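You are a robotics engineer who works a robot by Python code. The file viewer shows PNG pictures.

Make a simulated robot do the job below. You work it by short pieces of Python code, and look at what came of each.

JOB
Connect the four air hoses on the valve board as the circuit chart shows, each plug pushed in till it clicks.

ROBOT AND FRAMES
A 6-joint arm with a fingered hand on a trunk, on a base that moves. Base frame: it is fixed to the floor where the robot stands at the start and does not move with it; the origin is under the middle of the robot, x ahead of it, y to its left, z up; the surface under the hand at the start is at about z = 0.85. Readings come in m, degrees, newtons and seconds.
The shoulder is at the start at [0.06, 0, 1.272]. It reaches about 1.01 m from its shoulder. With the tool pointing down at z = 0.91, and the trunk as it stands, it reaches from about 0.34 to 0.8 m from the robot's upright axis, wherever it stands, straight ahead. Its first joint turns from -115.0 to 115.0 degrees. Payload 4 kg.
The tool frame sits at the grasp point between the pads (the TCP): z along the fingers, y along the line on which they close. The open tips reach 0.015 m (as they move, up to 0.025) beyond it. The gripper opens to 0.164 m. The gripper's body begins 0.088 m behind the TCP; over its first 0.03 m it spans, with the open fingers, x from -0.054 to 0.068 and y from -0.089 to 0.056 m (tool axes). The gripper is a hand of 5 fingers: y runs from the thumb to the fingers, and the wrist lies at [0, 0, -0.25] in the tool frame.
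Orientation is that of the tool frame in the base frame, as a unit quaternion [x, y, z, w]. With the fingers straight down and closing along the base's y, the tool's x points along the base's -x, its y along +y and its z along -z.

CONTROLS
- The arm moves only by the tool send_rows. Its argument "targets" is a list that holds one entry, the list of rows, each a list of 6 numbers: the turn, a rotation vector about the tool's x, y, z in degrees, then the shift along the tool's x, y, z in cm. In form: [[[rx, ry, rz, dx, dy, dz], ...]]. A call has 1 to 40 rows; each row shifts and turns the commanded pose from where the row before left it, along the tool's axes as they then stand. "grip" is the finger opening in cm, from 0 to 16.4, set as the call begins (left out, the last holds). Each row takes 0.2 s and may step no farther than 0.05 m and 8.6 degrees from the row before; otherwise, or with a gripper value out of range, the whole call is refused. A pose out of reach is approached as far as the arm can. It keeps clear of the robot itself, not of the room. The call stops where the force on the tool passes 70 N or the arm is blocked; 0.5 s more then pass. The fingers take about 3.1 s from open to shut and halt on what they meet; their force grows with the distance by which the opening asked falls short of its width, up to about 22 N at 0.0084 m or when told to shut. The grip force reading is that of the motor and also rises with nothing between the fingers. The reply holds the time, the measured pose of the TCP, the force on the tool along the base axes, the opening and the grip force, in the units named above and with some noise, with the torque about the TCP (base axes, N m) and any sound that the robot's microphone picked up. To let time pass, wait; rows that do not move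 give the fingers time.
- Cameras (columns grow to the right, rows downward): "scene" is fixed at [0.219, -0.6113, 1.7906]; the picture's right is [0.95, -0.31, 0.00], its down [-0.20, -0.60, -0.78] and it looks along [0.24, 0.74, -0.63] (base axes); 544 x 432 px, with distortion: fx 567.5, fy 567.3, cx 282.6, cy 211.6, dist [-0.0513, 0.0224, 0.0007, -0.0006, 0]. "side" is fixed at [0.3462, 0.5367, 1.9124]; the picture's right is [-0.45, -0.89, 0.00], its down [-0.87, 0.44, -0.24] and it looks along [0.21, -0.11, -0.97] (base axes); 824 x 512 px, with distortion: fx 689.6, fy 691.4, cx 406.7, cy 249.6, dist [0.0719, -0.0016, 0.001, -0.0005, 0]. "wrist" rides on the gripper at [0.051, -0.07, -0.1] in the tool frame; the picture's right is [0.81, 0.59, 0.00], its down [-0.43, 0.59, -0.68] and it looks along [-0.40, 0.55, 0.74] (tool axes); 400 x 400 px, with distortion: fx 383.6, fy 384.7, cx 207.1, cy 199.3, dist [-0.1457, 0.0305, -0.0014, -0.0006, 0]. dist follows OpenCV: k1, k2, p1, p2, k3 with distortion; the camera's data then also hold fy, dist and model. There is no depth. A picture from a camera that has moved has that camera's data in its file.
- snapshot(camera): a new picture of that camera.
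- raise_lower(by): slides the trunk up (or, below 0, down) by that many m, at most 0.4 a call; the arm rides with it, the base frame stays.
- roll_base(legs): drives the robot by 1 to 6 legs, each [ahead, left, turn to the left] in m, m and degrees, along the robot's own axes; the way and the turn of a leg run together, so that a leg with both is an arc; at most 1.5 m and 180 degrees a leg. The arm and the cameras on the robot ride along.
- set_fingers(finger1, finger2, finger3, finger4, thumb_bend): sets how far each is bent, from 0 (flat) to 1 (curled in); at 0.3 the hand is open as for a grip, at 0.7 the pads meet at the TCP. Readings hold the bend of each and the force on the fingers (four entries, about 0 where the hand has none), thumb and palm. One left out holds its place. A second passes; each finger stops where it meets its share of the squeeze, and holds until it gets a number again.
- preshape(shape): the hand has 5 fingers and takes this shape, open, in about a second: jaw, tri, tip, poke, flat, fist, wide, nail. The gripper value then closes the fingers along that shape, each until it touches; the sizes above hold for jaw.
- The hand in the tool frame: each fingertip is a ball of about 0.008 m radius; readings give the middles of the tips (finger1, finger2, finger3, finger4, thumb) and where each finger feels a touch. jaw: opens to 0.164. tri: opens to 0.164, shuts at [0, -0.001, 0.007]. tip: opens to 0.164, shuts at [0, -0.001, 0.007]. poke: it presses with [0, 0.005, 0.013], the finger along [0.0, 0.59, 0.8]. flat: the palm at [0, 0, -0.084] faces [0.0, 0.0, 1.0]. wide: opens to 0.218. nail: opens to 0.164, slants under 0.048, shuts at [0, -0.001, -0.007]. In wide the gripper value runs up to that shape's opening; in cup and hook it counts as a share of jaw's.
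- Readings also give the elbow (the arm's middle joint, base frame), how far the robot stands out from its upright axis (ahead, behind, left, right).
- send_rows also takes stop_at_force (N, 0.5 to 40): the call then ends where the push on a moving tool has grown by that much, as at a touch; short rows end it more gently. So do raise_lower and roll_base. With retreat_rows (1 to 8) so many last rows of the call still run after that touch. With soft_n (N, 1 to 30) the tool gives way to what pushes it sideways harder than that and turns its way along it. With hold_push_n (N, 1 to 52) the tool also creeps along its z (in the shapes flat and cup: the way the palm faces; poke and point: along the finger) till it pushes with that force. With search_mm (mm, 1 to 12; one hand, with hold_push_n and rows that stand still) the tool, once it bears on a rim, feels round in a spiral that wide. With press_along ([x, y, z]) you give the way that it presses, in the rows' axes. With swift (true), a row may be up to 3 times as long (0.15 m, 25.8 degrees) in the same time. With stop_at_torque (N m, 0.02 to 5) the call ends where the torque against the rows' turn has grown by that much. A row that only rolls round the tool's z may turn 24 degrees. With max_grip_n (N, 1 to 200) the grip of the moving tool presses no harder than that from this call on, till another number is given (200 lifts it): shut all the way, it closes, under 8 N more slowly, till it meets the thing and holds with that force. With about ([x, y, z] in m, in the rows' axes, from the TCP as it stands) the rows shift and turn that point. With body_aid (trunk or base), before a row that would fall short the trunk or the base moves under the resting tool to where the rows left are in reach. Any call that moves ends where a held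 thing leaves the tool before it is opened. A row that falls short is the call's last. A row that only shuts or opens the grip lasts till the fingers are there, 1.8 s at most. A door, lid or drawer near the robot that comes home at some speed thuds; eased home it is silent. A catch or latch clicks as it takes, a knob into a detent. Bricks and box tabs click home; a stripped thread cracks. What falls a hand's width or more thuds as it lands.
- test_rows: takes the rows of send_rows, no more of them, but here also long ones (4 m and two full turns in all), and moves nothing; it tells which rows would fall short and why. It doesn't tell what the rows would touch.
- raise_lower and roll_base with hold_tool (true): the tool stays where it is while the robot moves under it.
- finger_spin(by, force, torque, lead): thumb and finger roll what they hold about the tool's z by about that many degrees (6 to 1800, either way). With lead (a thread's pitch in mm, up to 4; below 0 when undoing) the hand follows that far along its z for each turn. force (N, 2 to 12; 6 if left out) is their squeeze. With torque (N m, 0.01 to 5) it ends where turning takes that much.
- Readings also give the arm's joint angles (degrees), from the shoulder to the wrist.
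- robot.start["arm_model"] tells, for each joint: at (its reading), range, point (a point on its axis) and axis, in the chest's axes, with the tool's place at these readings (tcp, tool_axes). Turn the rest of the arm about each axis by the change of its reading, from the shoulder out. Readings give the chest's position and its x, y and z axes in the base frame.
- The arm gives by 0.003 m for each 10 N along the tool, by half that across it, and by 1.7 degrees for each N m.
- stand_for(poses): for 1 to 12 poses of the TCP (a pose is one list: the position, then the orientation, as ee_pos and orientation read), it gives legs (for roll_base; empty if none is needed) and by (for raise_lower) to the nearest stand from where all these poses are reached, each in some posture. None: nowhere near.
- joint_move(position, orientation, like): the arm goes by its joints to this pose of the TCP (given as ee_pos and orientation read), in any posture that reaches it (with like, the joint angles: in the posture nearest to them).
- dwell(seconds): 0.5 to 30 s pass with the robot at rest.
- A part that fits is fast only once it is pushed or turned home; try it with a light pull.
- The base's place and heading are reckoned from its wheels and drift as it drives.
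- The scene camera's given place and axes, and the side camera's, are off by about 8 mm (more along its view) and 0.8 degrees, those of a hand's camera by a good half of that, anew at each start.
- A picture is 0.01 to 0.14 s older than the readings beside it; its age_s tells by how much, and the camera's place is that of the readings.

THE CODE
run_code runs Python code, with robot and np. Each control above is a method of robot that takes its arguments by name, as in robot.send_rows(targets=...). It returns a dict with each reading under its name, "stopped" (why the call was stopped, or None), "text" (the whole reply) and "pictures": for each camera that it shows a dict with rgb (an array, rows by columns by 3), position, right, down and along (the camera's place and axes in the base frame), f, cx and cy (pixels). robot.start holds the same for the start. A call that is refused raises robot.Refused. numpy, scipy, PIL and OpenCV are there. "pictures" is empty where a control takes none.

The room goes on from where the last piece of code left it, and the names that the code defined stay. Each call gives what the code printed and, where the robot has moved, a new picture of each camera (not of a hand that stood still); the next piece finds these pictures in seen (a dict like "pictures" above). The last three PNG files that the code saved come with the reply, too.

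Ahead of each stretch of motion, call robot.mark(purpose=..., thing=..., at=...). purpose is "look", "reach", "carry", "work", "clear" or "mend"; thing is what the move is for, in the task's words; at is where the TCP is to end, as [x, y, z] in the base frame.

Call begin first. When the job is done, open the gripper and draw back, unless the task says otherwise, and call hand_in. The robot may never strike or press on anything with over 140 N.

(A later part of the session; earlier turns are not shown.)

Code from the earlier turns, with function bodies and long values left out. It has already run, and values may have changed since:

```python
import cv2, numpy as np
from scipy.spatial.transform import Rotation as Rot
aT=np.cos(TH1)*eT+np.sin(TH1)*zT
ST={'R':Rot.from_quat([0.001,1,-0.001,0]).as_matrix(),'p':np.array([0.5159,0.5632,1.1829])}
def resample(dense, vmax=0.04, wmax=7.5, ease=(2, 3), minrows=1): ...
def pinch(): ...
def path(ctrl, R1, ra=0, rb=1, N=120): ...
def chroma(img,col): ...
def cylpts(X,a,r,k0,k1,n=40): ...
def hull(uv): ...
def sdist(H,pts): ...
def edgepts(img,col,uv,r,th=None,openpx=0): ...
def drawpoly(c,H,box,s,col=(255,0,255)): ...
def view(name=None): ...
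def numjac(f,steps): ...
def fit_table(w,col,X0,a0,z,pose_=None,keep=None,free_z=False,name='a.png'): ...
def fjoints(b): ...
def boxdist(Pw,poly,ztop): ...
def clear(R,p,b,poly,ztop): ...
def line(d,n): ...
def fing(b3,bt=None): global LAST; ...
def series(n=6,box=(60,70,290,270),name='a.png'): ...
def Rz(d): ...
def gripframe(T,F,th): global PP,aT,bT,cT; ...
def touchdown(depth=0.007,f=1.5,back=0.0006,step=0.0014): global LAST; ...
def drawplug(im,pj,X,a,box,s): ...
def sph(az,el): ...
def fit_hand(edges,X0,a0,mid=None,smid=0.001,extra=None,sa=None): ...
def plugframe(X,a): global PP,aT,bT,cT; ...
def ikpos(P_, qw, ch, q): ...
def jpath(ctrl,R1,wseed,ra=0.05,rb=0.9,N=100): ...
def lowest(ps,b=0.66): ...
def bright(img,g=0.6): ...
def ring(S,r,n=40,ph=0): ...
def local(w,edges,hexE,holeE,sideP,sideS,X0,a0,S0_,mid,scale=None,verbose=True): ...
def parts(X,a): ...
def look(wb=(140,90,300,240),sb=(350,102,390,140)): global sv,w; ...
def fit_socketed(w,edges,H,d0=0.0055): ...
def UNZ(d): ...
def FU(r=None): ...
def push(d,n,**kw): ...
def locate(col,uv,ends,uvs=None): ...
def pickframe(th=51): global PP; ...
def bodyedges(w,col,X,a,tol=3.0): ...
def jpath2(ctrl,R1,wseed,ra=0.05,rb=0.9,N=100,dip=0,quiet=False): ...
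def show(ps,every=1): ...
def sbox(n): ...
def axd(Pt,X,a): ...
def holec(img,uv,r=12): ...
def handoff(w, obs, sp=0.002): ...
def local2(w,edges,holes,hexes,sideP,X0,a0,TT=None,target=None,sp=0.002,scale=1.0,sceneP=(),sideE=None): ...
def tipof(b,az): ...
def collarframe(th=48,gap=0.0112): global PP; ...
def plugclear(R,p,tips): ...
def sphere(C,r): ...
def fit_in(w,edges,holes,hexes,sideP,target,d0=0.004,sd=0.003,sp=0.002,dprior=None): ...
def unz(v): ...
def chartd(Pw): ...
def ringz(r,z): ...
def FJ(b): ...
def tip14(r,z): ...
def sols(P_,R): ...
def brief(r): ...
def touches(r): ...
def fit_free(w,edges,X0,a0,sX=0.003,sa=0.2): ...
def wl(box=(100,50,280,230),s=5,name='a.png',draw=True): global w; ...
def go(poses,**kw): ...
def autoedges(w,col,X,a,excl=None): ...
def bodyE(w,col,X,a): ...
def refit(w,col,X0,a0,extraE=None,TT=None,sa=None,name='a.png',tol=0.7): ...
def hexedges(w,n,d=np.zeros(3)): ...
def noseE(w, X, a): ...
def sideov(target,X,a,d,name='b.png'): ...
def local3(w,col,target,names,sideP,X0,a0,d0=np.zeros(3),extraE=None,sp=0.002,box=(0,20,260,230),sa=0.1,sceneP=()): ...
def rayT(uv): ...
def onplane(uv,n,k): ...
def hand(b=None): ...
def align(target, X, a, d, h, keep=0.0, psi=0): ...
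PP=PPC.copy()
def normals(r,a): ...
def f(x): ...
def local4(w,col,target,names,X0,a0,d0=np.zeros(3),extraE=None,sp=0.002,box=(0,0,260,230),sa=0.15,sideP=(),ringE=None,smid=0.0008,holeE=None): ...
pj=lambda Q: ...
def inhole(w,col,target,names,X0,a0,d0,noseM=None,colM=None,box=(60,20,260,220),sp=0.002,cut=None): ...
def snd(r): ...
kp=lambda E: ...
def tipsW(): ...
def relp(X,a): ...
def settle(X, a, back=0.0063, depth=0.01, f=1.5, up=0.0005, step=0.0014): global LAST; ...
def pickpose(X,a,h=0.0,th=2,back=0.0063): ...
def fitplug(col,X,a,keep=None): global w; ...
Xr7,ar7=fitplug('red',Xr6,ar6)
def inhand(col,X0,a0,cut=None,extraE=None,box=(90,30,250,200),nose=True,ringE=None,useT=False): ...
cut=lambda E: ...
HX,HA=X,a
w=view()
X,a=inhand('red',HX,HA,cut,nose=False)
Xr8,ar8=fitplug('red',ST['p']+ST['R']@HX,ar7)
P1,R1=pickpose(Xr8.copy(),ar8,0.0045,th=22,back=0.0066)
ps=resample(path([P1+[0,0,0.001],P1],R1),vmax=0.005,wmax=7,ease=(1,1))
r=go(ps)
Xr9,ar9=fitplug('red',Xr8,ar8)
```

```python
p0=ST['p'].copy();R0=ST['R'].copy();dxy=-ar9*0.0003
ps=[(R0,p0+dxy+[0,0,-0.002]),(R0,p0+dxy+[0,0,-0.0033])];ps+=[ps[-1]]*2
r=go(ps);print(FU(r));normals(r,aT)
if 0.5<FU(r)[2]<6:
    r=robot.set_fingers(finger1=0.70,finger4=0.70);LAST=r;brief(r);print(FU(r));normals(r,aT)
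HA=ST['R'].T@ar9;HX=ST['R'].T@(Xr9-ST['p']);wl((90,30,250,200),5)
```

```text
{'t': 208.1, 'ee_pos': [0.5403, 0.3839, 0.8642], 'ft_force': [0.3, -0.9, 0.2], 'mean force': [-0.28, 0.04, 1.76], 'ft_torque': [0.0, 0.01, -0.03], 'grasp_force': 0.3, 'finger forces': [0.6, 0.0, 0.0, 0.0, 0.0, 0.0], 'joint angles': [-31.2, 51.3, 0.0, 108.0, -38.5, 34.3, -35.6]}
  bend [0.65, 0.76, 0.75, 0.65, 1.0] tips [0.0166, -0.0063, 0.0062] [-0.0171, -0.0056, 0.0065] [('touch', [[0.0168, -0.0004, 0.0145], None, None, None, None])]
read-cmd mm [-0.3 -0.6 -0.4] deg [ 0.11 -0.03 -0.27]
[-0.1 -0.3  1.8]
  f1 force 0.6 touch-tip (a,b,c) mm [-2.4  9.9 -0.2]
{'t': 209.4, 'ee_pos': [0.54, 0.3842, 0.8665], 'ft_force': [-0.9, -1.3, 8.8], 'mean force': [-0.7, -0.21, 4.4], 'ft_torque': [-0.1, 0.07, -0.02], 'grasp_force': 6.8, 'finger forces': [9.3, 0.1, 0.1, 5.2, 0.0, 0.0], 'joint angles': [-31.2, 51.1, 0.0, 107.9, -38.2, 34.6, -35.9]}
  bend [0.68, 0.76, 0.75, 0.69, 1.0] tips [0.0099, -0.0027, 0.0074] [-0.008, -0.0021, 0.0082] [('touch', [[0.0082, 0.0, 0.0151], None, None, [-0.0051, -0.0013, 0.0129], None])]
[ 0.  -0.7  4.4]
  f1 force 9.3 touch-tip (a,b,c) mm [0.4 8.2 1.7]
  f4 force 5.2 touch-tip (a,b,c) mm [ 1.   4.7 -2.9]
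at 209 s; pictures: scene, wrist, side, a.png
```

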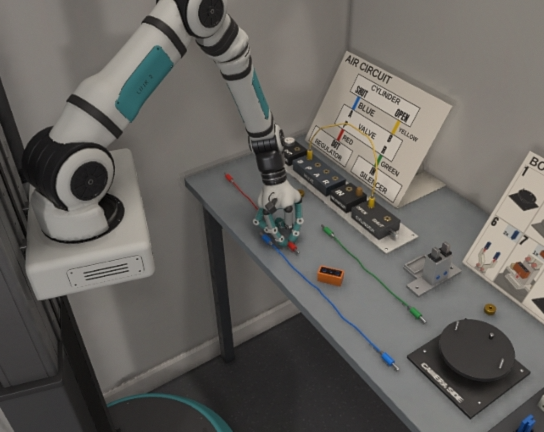

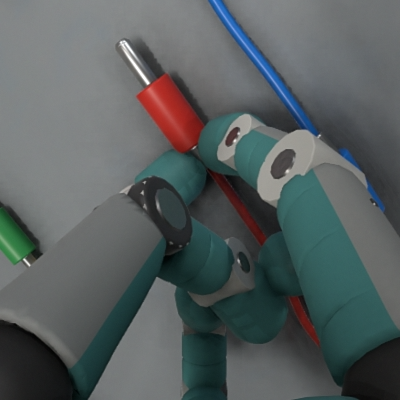

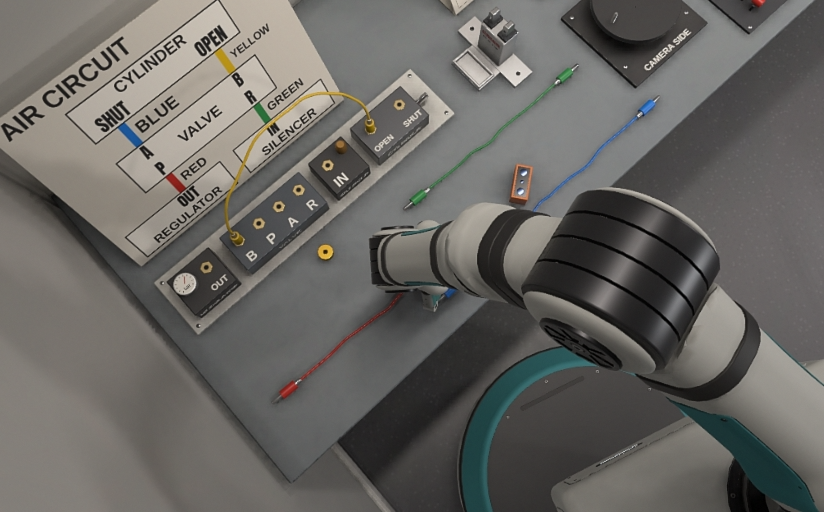

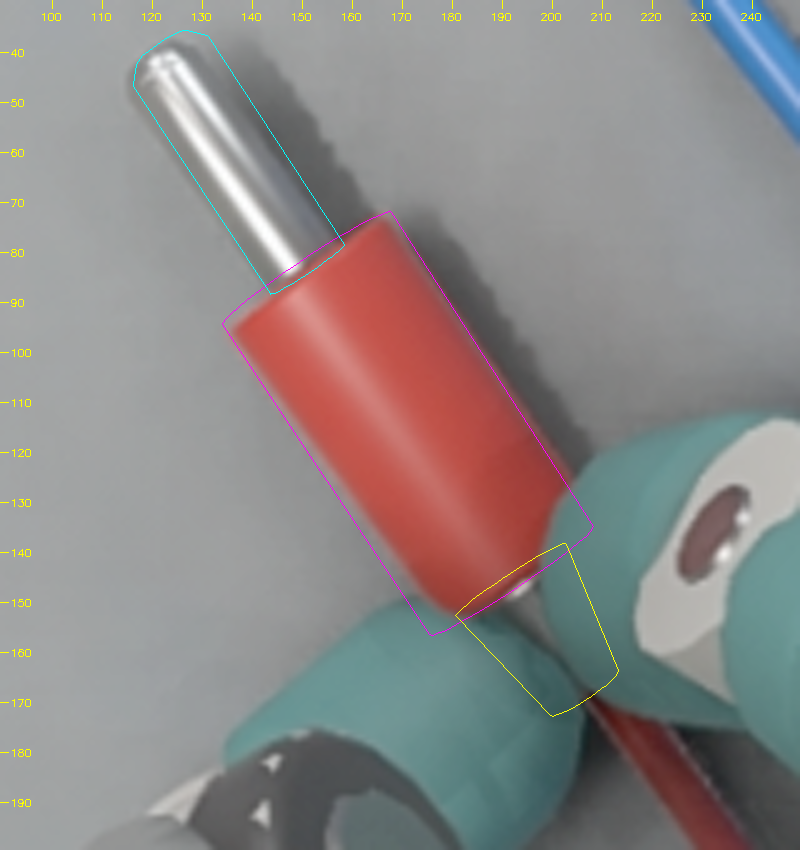

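```python
cut=lambda E:~(((E[:,0]>196)&(E[:,1]>124))|((E[:,1]>147)&(E[:,0]<186)))
X,a=inhand('red',HX,HA,cut,nose=False);X,a=inhand('red',X,a,cut,nose=False)
```

```text
X [ 0.0004 -0.02    0.0156] az/el [-92.5  19.8] bias [0.81 0.3 ] res 0.18 tips behind ledge 6.7, axis outside 1.4
X [ 0.0004 -0.0201  0.0156] az/el [-92.5  19.7] bias [0.81 0.3 ] res 0.17 tips behind ledge 6.7, axis outside 1.4
at 209 s; pictures: a.png
```

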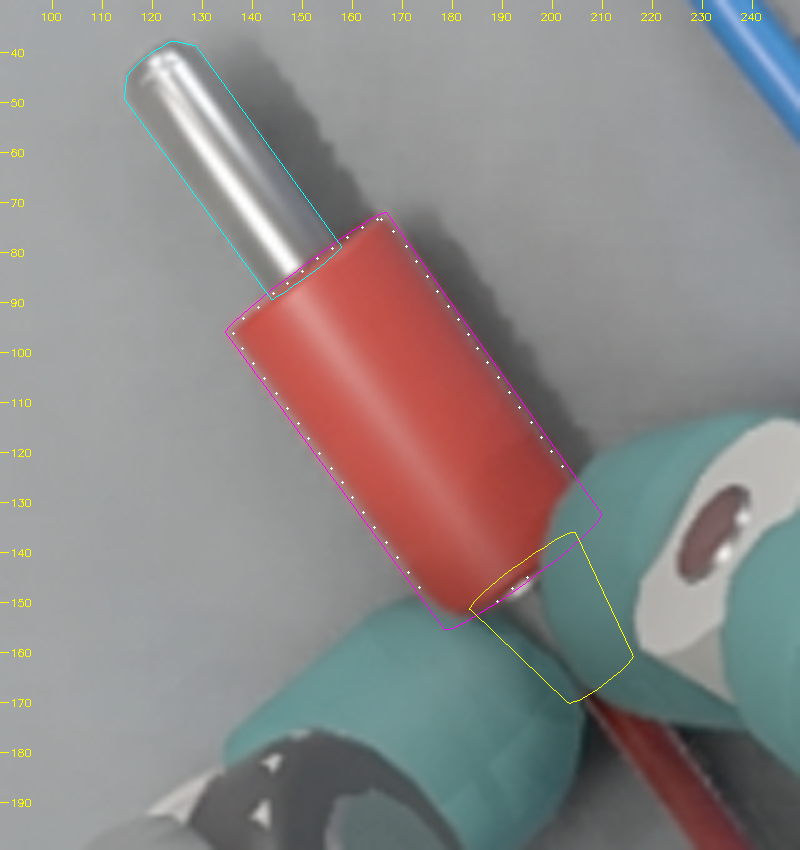

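```python
HX,HA=X,a
robot.mark(purpose='carry',thing='red hose plug to valve port P',at=(ST['p']+[0,0,0.02]).round(4).tolist())
r=go(line([0,0,0.007],2));print(FU(r));normals(r,HA)
r=go(line([0,0,0.012],2),max_grip_n=10);print(FU(r));normals(r,HA)
w=view();X,a=inhand('red',HX,HA,cut,nose=False);X,a=inhand('red',X,a,cut,nose=False)
```

```text
{'t': 210.3, 'ee_pos': [0.5404, 0.3853, 0.8702], 'ft_force': [-0.9, 0.5, 0.1], 'ft_torque': [0.0, 0.03, 0.02], 'grasp_force': 0.0, 'finger forces': [0.0, 0.0, 0.0, 0.0, 0.0, 0.0], 'joint angles': [-31.1, 50.4, 0.0, 108.4, -38.1, 34.6, -36.1]}
  bend [0.71, 0.76, 0.75, 0.7, 1.0] tips [0.005, -0.0002, 0.0058] [-0.0064, -0.0045, 0.0055] []
read-cmd mm [-0.2  0.8 -1.4] deg [ 0.23 -0.13 -0.25]
[-0.7 -0.7  0.1]
{'t': 211.5, 'ee_pos': [0.5404, 0.3833, 0.8818], 'ft_force': [0.8, -0.9, -0.6], 'ft_torque': [-0.02, -0.02, 0.0], 'grasp_force': 0.0, 'finger forces': [0.0, 0.1, 0.1, 0.0, 0.1, 0.1], 'joint angles': [-31.0, 48.8, 0.0, 109.2, -37.3, 35.3, -37.1]}
  bend [0.71, 0.76, 0.75, 0.7, 1.0] tips [0.0047, 0.001, 0.0056] [-0.0087, -0.0026, 0.007] []
read-cmd mm [-0.2 -1.2 -1.8] deg [ 0.23 -0.13 -0.25]
[ 1.1  0.5 -0.6]
X [-0.0002 -0.0158  0.0289] az/el [-86.6  21.2] bias [0.88 0.3 ] res 0.37 tips behind ledge 9.7, axis outside 15.6
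X [-0.0003 -0.0156  0.0292] az/el [-87.   22.3] bias [0.9 0.3] res 0.36 tips behind ledge 9.9, axis outside 15.6
at 212 s; pictures: scene, wrist, side, a.png
```

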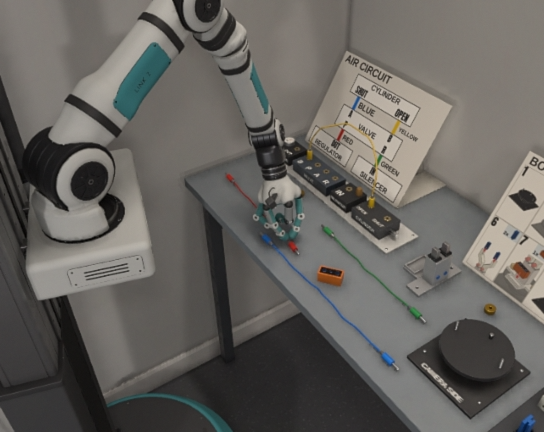

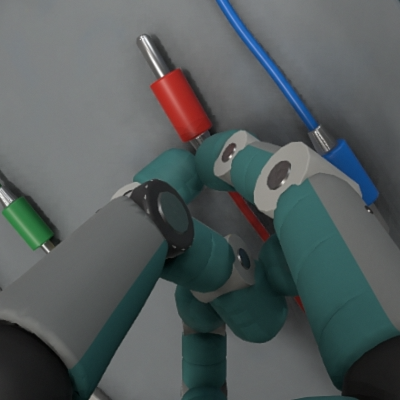

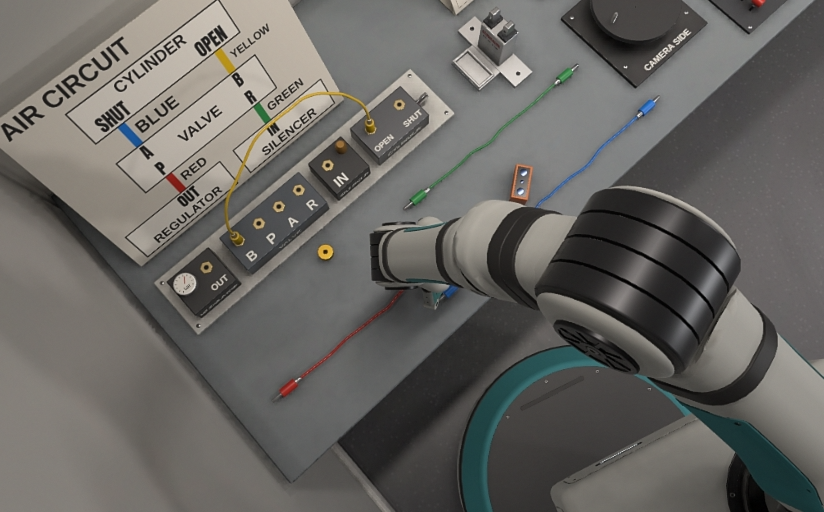

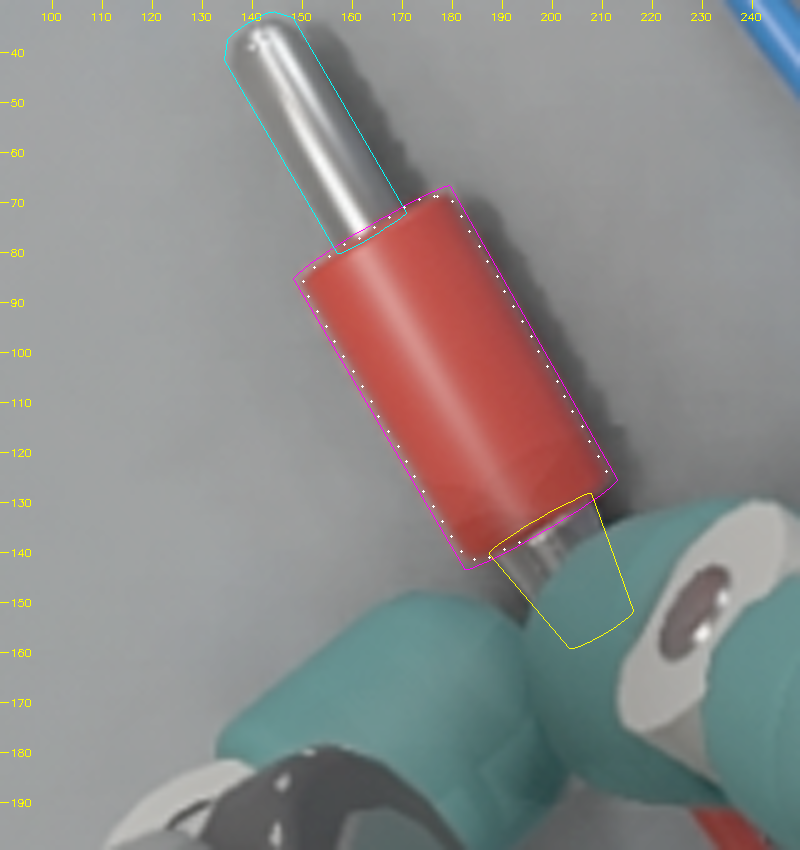

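```python
robot.mark(purpose='mend',thing='red hose plug (right end): pinch its collar lightly',at=(ST['p']+[0,0,-0.017]).round(4).tolist())
r=robot.set_fingers(finger1=0.652,finger4=0.652);LAST=r;brief(r)
Xr10,ar10=fitplug('red',Xr9,ar9,keep=lambda E:~((E[:,0]>208)&(E[:,1]>110)))
P1,R1=pickpose(Xr10.copy(),ar10,0.0045,th=22,back=0.0066)
ps=resample(path([P1+[0,0,0.003],P1],R1),vmax=0.007,wmax=7,ease=(1,1))
r=go(ps,max_grip_n=9);print(FU(r))
Xr11,ar11=fitplug('red',Xr10,ar10)
```

```text
{'t': 212.8, 'ee_pos': [0.5405, 0.3834, 0.8818], 'ft_force': [0.5, 0.2, 0.4], 'mean force': [-0.06, -0.11, 0.22], 'ft_torque': [0.03, 0.0, -0.02], 'grasp_force': 0.0, 'finger forces': [0.0, 0.0, 0.0, 0.1, 0.0, 0.0], 'joint angles': [-31.1, 48.8, 0.0, 109.1, -37.3, 35.3, -37.1]}
  bend [0.68, 0.76, 0.75, 0.66, 1.0] tips [0.0117, -0.0024, 0.0065] [-0.0172, -0.0059, 0.0056] []
fit [0.5477 0.3594 0.857 ] head -81.0 res 0.39 164
fit [0.5477 0.3594 0.857 ] head -81.0 res 0.39 164
fit [0.5468 0.3593 0.8595] head -80.7 res 0.5 164
f1 behind ledge 8.1 side -13.6 z 28.4
f4 behind ledge 6.3 side 15.4 z 30.6
PP behind ledge 7.8 side -1.9 z 28.2
plug z 0.8595
{'t': 214.1, 'ee_pos': [0.5432, 0.382, 0.8677], 'ft_force': [-0.5, 0.4, 0.3], 'ft_torque': [-0.04, 0.0, 0.0], 'grasp_force': 0.0, 'finger forces': [0.0, 0.1, 0.1, 0.0, 0.0, 0.0], 'joint angles': [-30.6, 51.3, 0.0, 107.1, -36.7, 35.5, -35.9]}
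  bend [0.65, 0.76, 0.75, 0.65, 1.0] tips [0.0172, -0.0062, 0.0071] [-0.0172, -0.0059, 0.0056] []
read-cmd mm [ 0.4 -1.6 -0.2] deg [ 0.14  0.03 -0.14]
[-0.5 -0.4  0.3]
fit [0.5466 0.3599 0.857 ] head -81.3 res 0.42 186
fit [0.5469 0.36   0.856 ] head -81.3 res 0.39 186
fit [0.546  0.3598 0.8585] head -81.3 res 0.6 186
f1 behind ledge 2.8 side -16.7 z 13.6
f4 behind ledge 4.0 side 17.7 z 14.9
PP behind ledge 6.0 side 0.5 z 12.5
plug z 0.8585
at 214 s; pictures: scene, wrist, side, a.png
```

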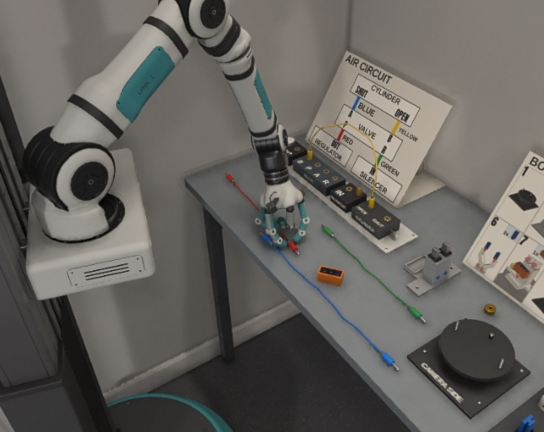

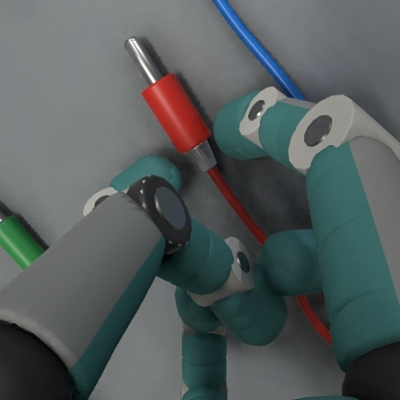

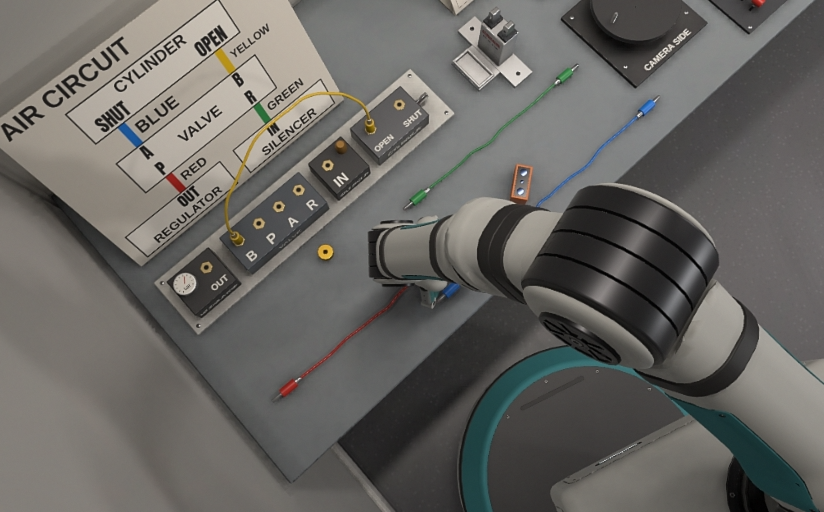

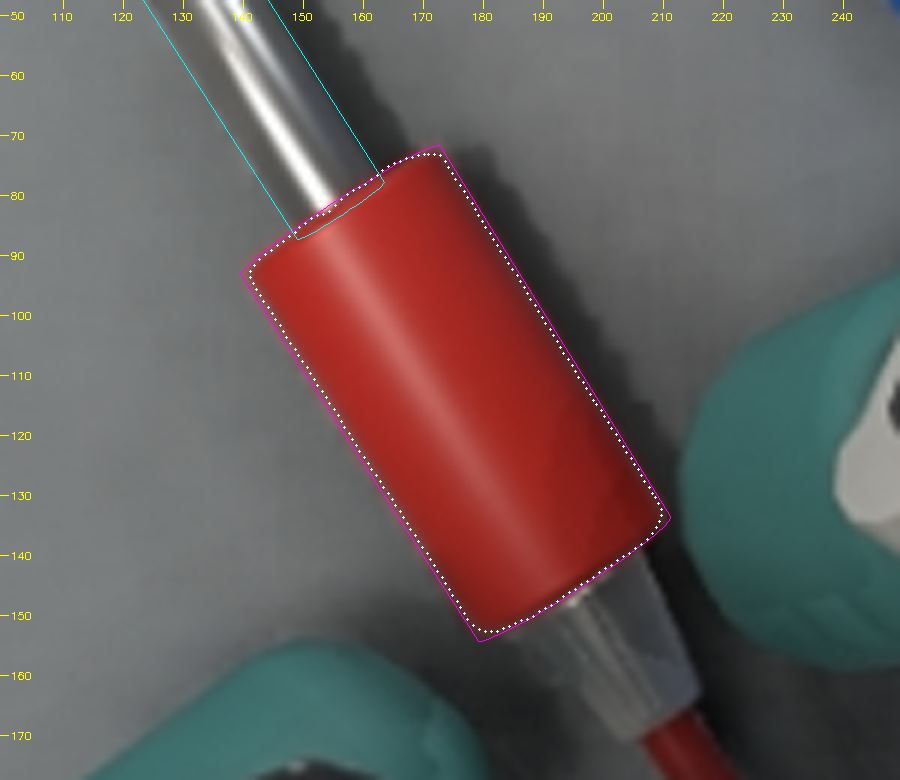

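```python
p0=ST['p'].copy();R0=ST['R'].copy();dxy=-ar11*0.0002-np.cross([0,0,1],ar11)*0.0003
ps=[(R0,p0+dxy+[0,0,-0.002]),(R0,p0+dxy+[0,0,-0.0036])];ps+=[ps[-1]]*2
r=go(ps);print(FU(r));normals(r,aT)
if 0.2<max(r['finger forces'])<1.8:
    r=robot.set_fingers(finger1=0.76,finger4=0.76);LAST=r;brief(r);print(FU(r));normals(r,aT)
HA=ST['R'].T@ar11;HX=ST['R'].T@(Xr11-ST['p']);wl((90,30,250,200),5)
```

```text
{'t': 215.4, 'ee_pos': [0.5432, 0.3839, 0.8634], 'ft_force': [0.6, -1.0, 1.6], 'mean force': [-0.23, -0.15, 1.28], 'ft_torque': [-0.02, 0.0, 0.03], 'grasp_force': 0.4, 'finger forces': [0.9, 0.0, 0.0, 0.1, 0.0, 0.1], 'joint angles': [-30.8, 51.7, 0.0, 106.9, -36.9, 35.3, -35.6]}
  bend [0.65, 0.76, 0.75, 0.65, 1.0] tips [0.0171, -0.0041, 0.0057] [-0.0172, -0.0059, 0.0056] [('touch', [[0.0183, 0.0, 0.0159], None, None, None, None])]
read-cmd mm [ 0.7  0.1 -0.9] deg [ 0.13  0.14 -0.17]
[ 0.1 -0.3  1.3]
  f1 force 0.9 touch-tip (a,b,c) mm [ 0.  11.  -1.2]
{'t': 216.7, 'ee_pos': [0.5435, 0.3841, 0.8634], 'ft_force': [0.1, 0.3, -0.1], 'mean force': [0.02, -0.23, 0.23], 'ft_torque': [0.0, 0.02, -0.01], 'grasp_force': 0.2, 'finger forces': [0.0, 0.1, 0.1, 0.0, 0.0, 0.0], 'joint angles': [-30.8, 51.7, 0.0, 106.9, -36.9, 35.3, -35.6]}
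  bend [0.67, 0.76, 0.75, 0.71, 1.0] tips [0.0142, -0.0043, 0.0043] [-0.0084, -0.0032, 0.0031] []
[ 0.2 -0.   0.2]
at 217 s; pictures: scene, wrist, side, a.png
```

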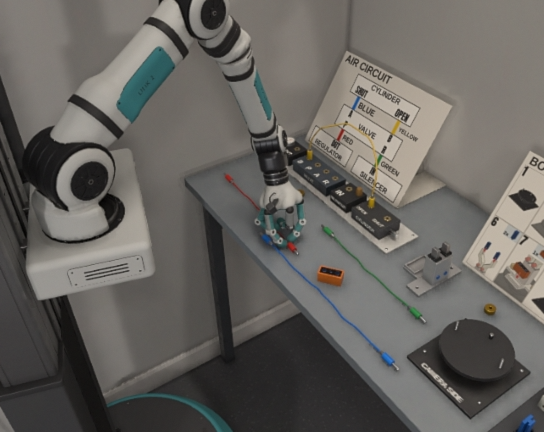

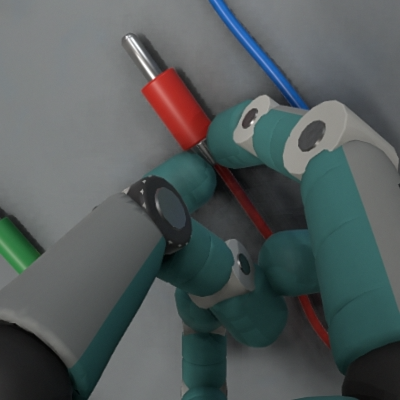

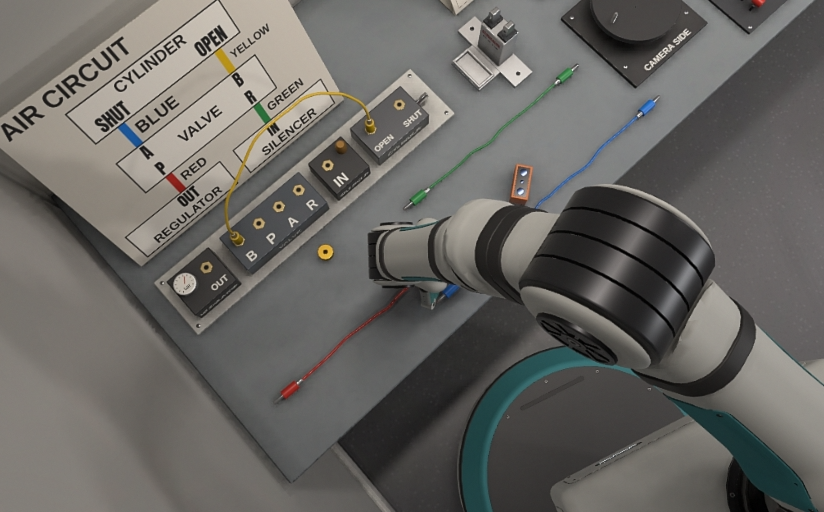

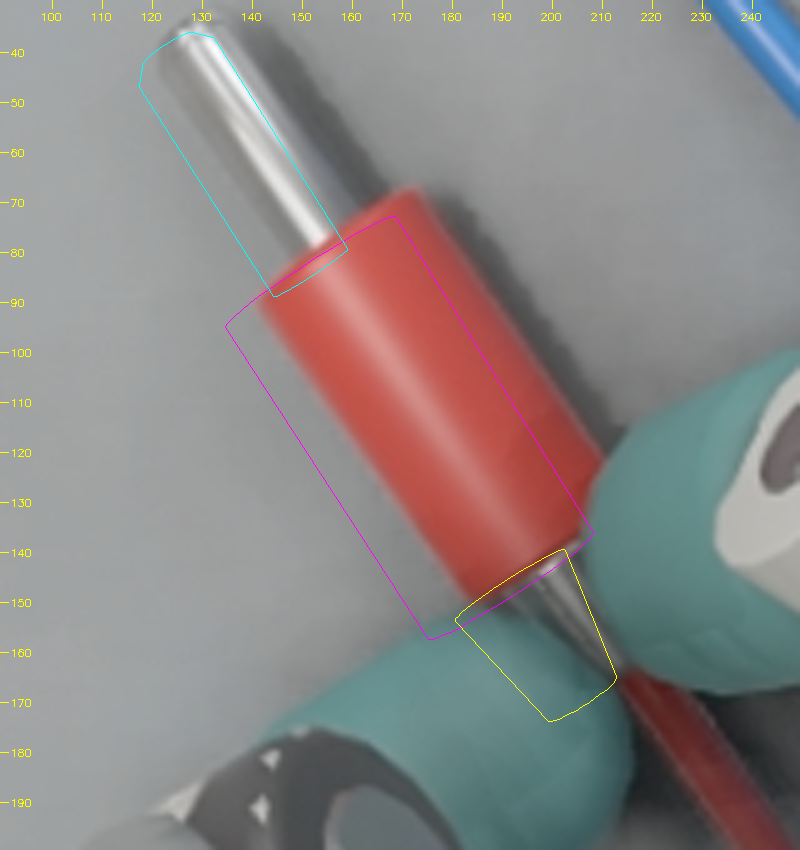

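```python
q=robot.snapshot(camera='wrist');print({k:v for k,v in q.items() if k!='pictures'})
q=robot.test_rows(targets=[[[0,0,0,0,0,0]]]);print(q.get('text'))
```

```text
{'stopped': None, 'text': 'taken', 'taken': ''}
every row is in reach
fingertips at the last pose, as now bent (base frame): [[0.53, 0.375, 0.86], [0.521, 0.413, 0.886], [0.553, 0.418, 0.885], [0.547, 0.383, 0.863], [0.536, 0.425, 0.893]]
at 217 s; pictures: scene, wrist, side
```

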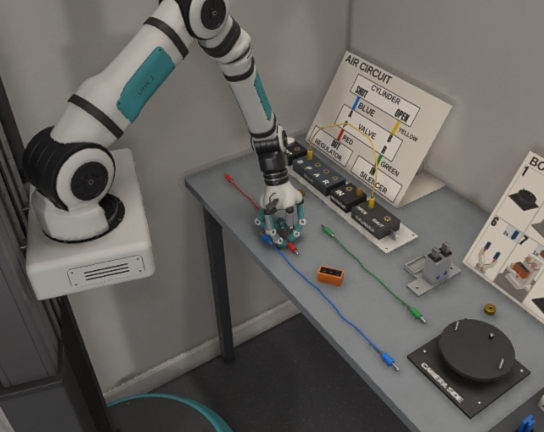

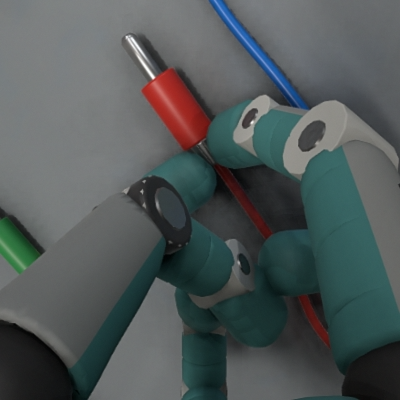

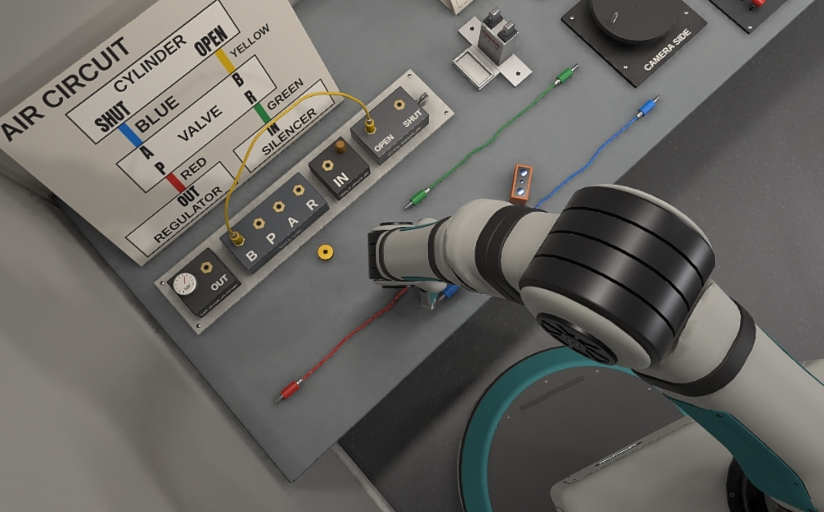

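```python
ps=line([0,0,-0.0015],1)*2
r=go(ps);print(FU(r));normals(r,aT)
wl((90,30,250,200),5)
```

```text
{'t': 218.1, 'ee_pos': [0.5431, 0.3865, 0.8644], 'ft_force': [0.8, 1.1, 2.8], 'ft_torque': [-0.06, 0.04, 0.01], 'grasp_force': 5.1, 'finger forces': [5.7, 0.1, 0.1, 3.8, 0.1, 0.1], 'joint angles': [-30.9, 51.7, 0.0, 106.8, -36.8, 35.4, -35.6]}
  bend [0.66, 0.76, 0.75, 0.74, 1.0] tips [0.0146, -0.0051, 0.0074] [-0.001, -0.0006, 0.0007] [('touch', [[0.012, -0.003, 0.012], None, None, [0.0023, -0.0042, 0.0086], None])]
read-cmd mm [0.6 2.7 1.6] deg [ 0.15 -0.04  0.1 ]
[-0.8  1.1  2.8]
  f1 force 5.7 touch-tip (a,b,c) mm [-0.2  5.1  2.6]
  f4 force 3.8 touch-tip (a,b,c) mm [ 6.3  6.  -3.3]
at 218 s; pictures: scene, wrist, side, a.png
```

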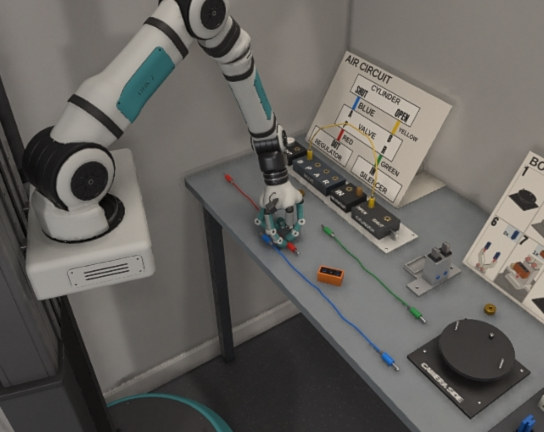

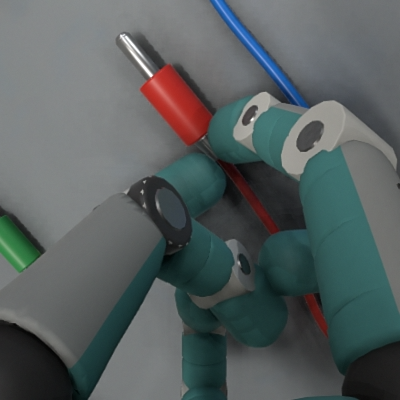

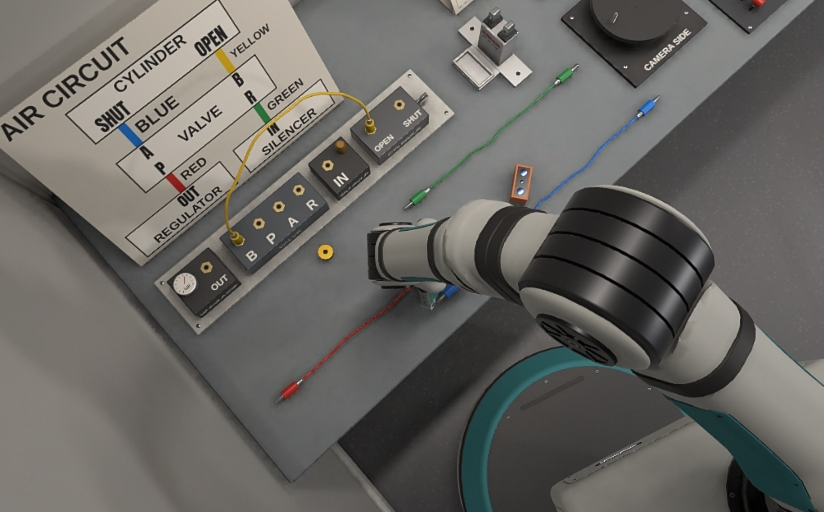

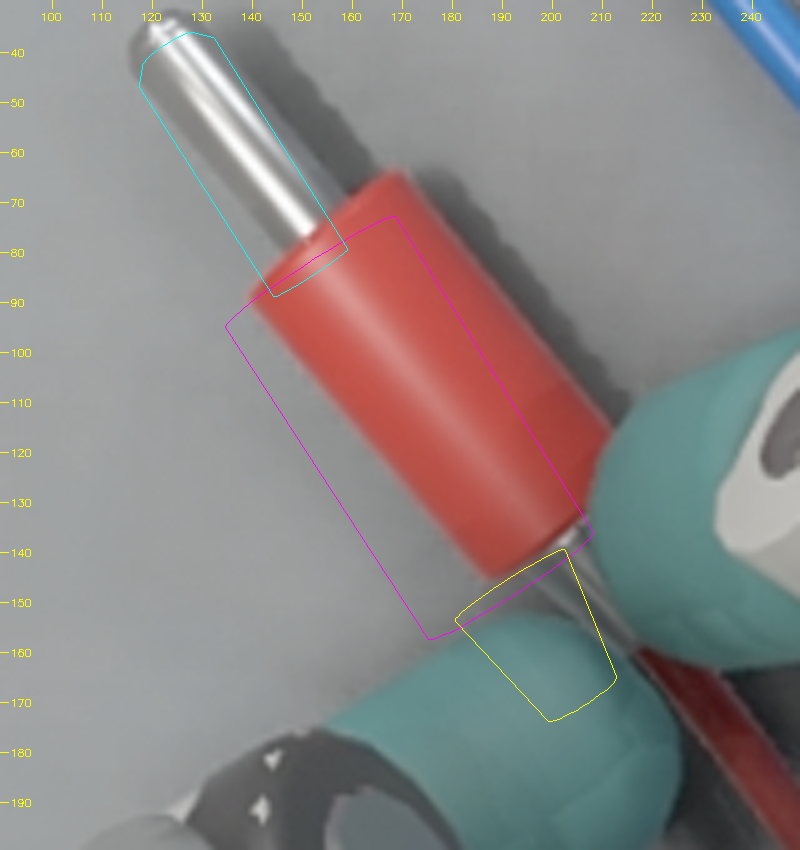

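```python
r=robot.set_fingers(finger1=0.672,finger4=0.672);LAST=r;brief(r);print(FU(r));normals(r,aT)
Xr12,ar12=fitplug('red',ST['p']+ST['R']@(HX+[0.003,-0.001,0]),ar11,keep=lambda E:~((E[:,0]>203)&(E[:,1]>113)))
```

```text
{'t': 219.5, 'ee_pos': [0.542, 0.3833, 0.8636], 'ft_force': [-1.9, 0.1, 4.3], 'mean force': [-0.87, 0.36, 4.26], 'ft_torque': [-0.06, 0.07, 0.0], 'grasp_force': 2.4, 'finger forces': [4.7, 0.1, 0.0, 0.0, 0.0, 0.1], 'joint angles': [-30.8, 51.9, 0.0, 106.7, -36.7, 35.5, -35.8]}
  bend [0.68, 0.76, 0.75, 0.68, 1.0] tips [0.013, -0.005, 0.0063] [-0.0129, -0.0044, 0.0052] [('touch', [[0.0131, 0.0, 0.0144], None, None, None, None])]
[-0.6 -0.7  4.3]
  f1 force 4.7 touch-tip (a,b,c) mm [-1.6  9.4 -0.1]
fit [0.5448 0.3574 0.857 ] head -78.7 res 0.67 179
fit [0.5459 0.3575 0.8543] head -79.2 res 0.43 179
fit [0.5449 0.3574 0.8568] head -78.7 res 0.63 179
f1 behind ledge 7.2 side -10.4 z 8.8
f4 behind ledge 7.2 side 15.5 z 9.6
PP behind ledge 8.3 side 2.6 z 7.4
plug z 0.8568
at 219 s; pictures: scene, wrist, side, a.png
```

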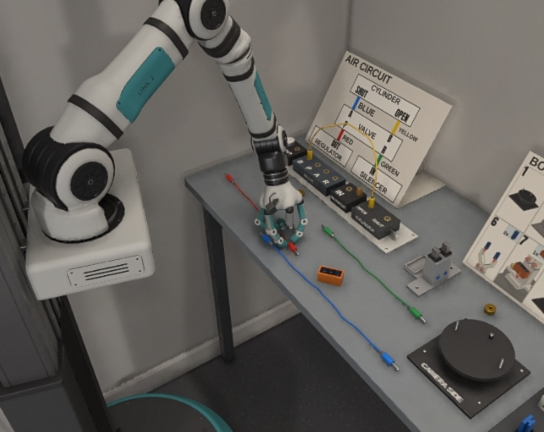

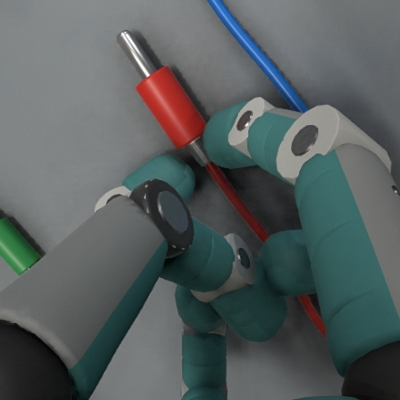

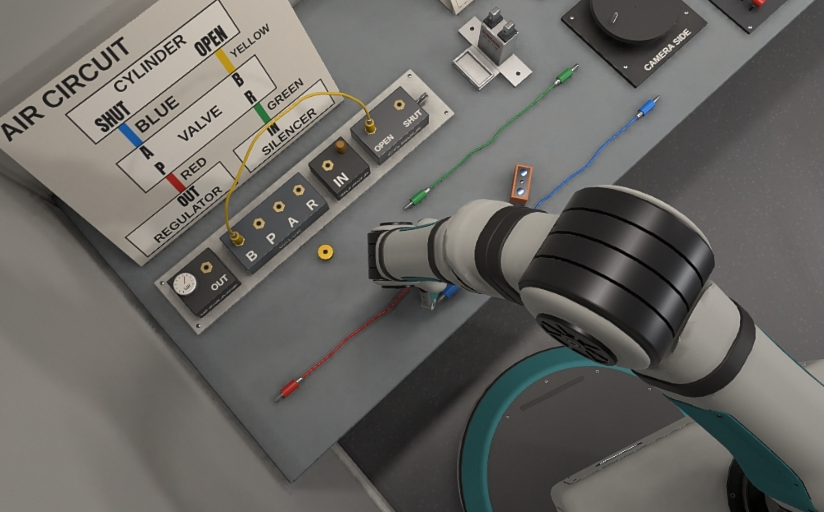

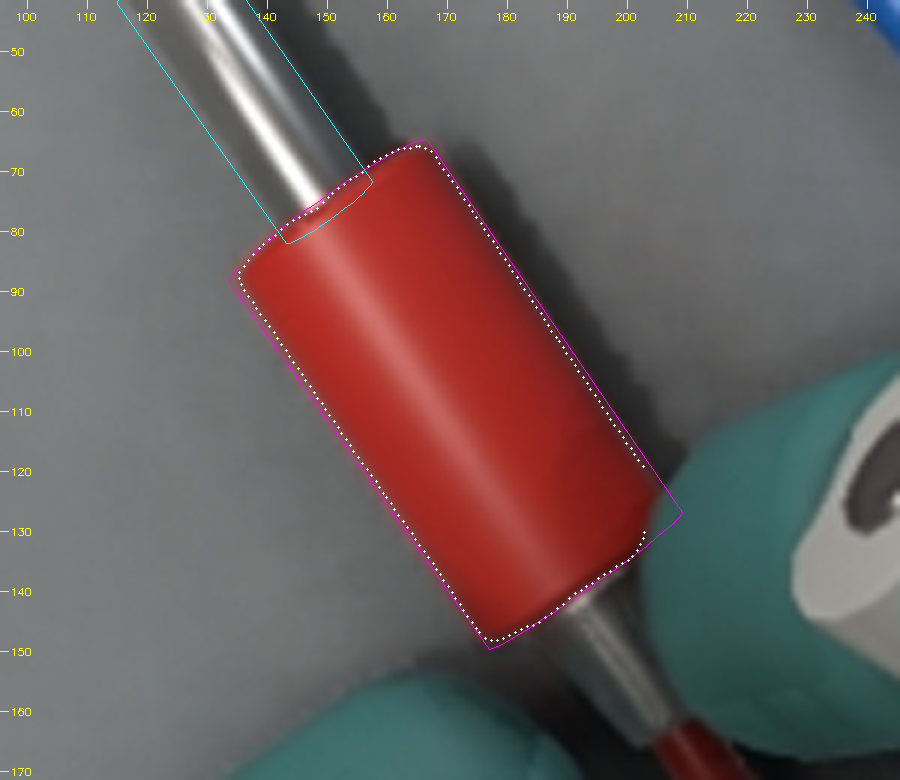

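```python
P_=pinch();xw=ST['R'][:,0];axr=np.cross(xw,[0,0,1]);axr/=np.linalg.norm(axr)
R1=Rz(np.degrees(np.arctan2(ar12[1],ar12[0])-np.arctan2(ar10[1],ar10[0])))@Rot.from_rotvec(axr*np.radians(2.0)).as_matrix()@ST['R']
cc=np.cross([0,0,1],ar12);dxy=ar12*0.0024-cc*0.0026
ps=[(ST['R'],ST['p']+[0,0,0.002]),(R1,P_+dxy+[0,0,0.0025]-R1@PP),(R1,P_+dxy+[0,0,0.0011]-R1@PP)];ps+=[ps[-1]]*2
r=go(ps,max_grip_n=8);print(FU(r));normals(r,aT)
Xr13,ar13=fitplug('red',Xr12,ar12,keep=lambda E:~((E[:,0]>203)&(E[:,1]>118)))
```

```text
{'t': 221.0, 'ee_pos': [0.5416, 0.3812, 0.8652], 'ft_force': [0.5, 0.8, 2.4], 'mean force': [0.03, 0.03, 2.72], 'ft_torque': [-0.01, -0.05, 0.02], 'grasp_force': 1.3, 'finger forces': [0.4, 0.1, 0.1, 2.4, 0.1, 0.0], 'joint angles': [-30.5, 51.8, 0.0, 106.7, -35.8, 35.8, -39.2]}
  bend [0.68, 0.76, 0.75, 0.69, 1.0] tips [0.0124, -0.0038, 0.0064] [-0.0104, -0.0032, 0.0056] [('touch', [[0.0124, 0.0004, 0.0153], None, None, [-0.0115, 0.0003, 0.0149], None])]
read-cmd mm [1.2 0.3 1.3] deg [ 0.22 -0.39 -0.12]
[-0.   0.   2.7]
  f1 force 0.4 touch-tip (a,b,c) mm [-0.6  9.8 -0. ]
  f4 force 2.4 touch-tip (a,b,c) mm [0.2 9.9 1.1]
fit [0.5439 0.3571 0.857 ] head -78.5 res 0.66 181
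fit [0.5447 0.3571 0.8548] head -79.0 res 0.55 181
fit [0.5438 0.3571 0.8573] head -78.4 res 0.69 181
f1 behind ledge 5.6 side -11.1 z 9.8
f4 behind ledge 6.3 side 11.7 z 9.5
PP behind ledge 6.0 side 1.2 z 8.5
plug z 0.8573
at 221 s; pictures: scene, wrist, side, a.png
```

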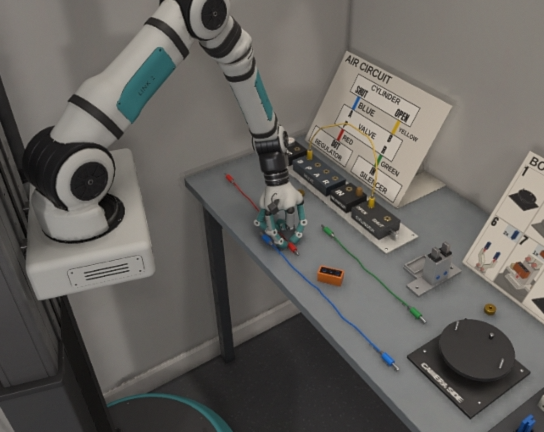

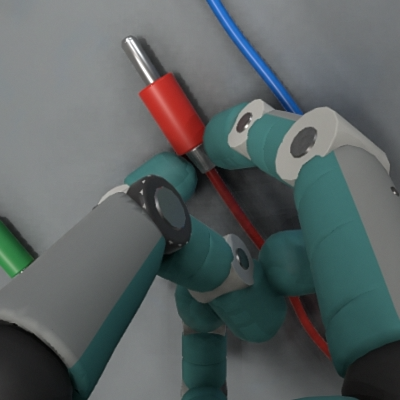

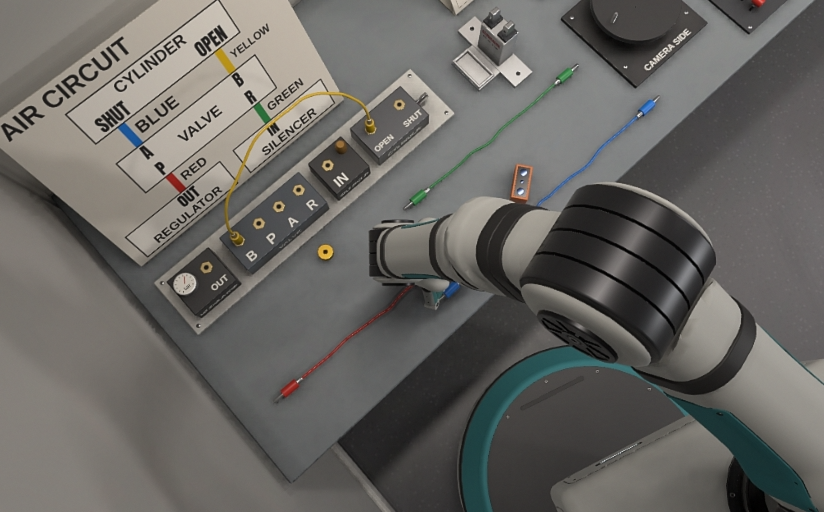

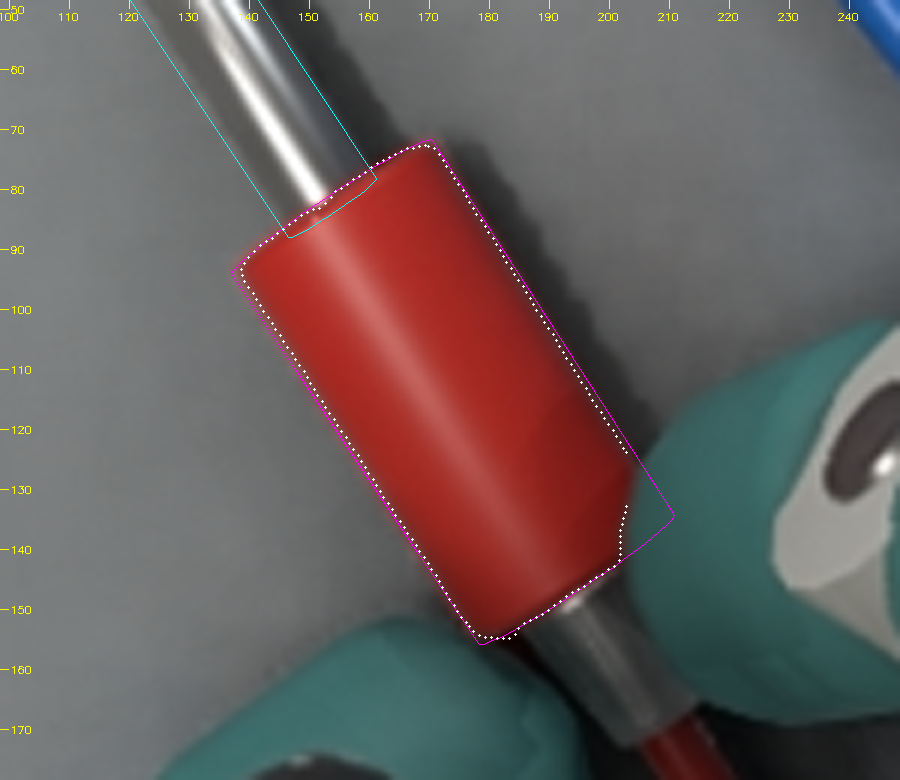

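```python
ps=line([0,0,0.0007],1)*3
r=go(ps);print(FU(r));normals(r,aT)
if max(r['finger forces'])<1.5:
    r=robot.set_fingers(finger1=0.705,finger4=0.705);LAST=r;brief(r);print(FU(r));normals(r,aT)
HA=ST['R'].T@ar13;HX=ST['R'].T@(Xr13-ST['p']);wl((90,30,250,200),5)
```

```text
{'t': 222.5, 'stopped': 'stopped in row 3: the held thing left the tool; the commanded pose is now the measured one', 'ee_pos': [0.5412, 0.3811, 0.8643], 'ft_force': [-0.5, -0.5, 2.1], 'mean force': [-0.64, -0.09, 3.02], 'ft_torque': [0.01, -0.04, 0.02], 'grasp_force': 1.5, 'finger forces': [0.1, 0.0, 0.0, 2.1, 0.0, 0.0], 'joint angles': [-30.4, 51.7, 0.0, 106.9, -35.8, 35.8, -39.2]}
  bend [0.68, 0.76, 0.75, 0.68, 1.0] tips [0.0124, -0.0038, 0.0064] [-0.0131, -0.0045, 0.0057] [('touch', [None, None, None, [-0.0131, 0.0007, 0.0149], None])]
read-cmd mm [0.8 0.2 0.4] deg [ 0.34 -0.38 -0.12]
[-0.1 -0.6  3. ]
  f4 force 2.1 touch-tip (a,b,c) mm [-1.4 10.5 -0. ]
at 223 s; pictures: scene, wrist, side, a.png
```

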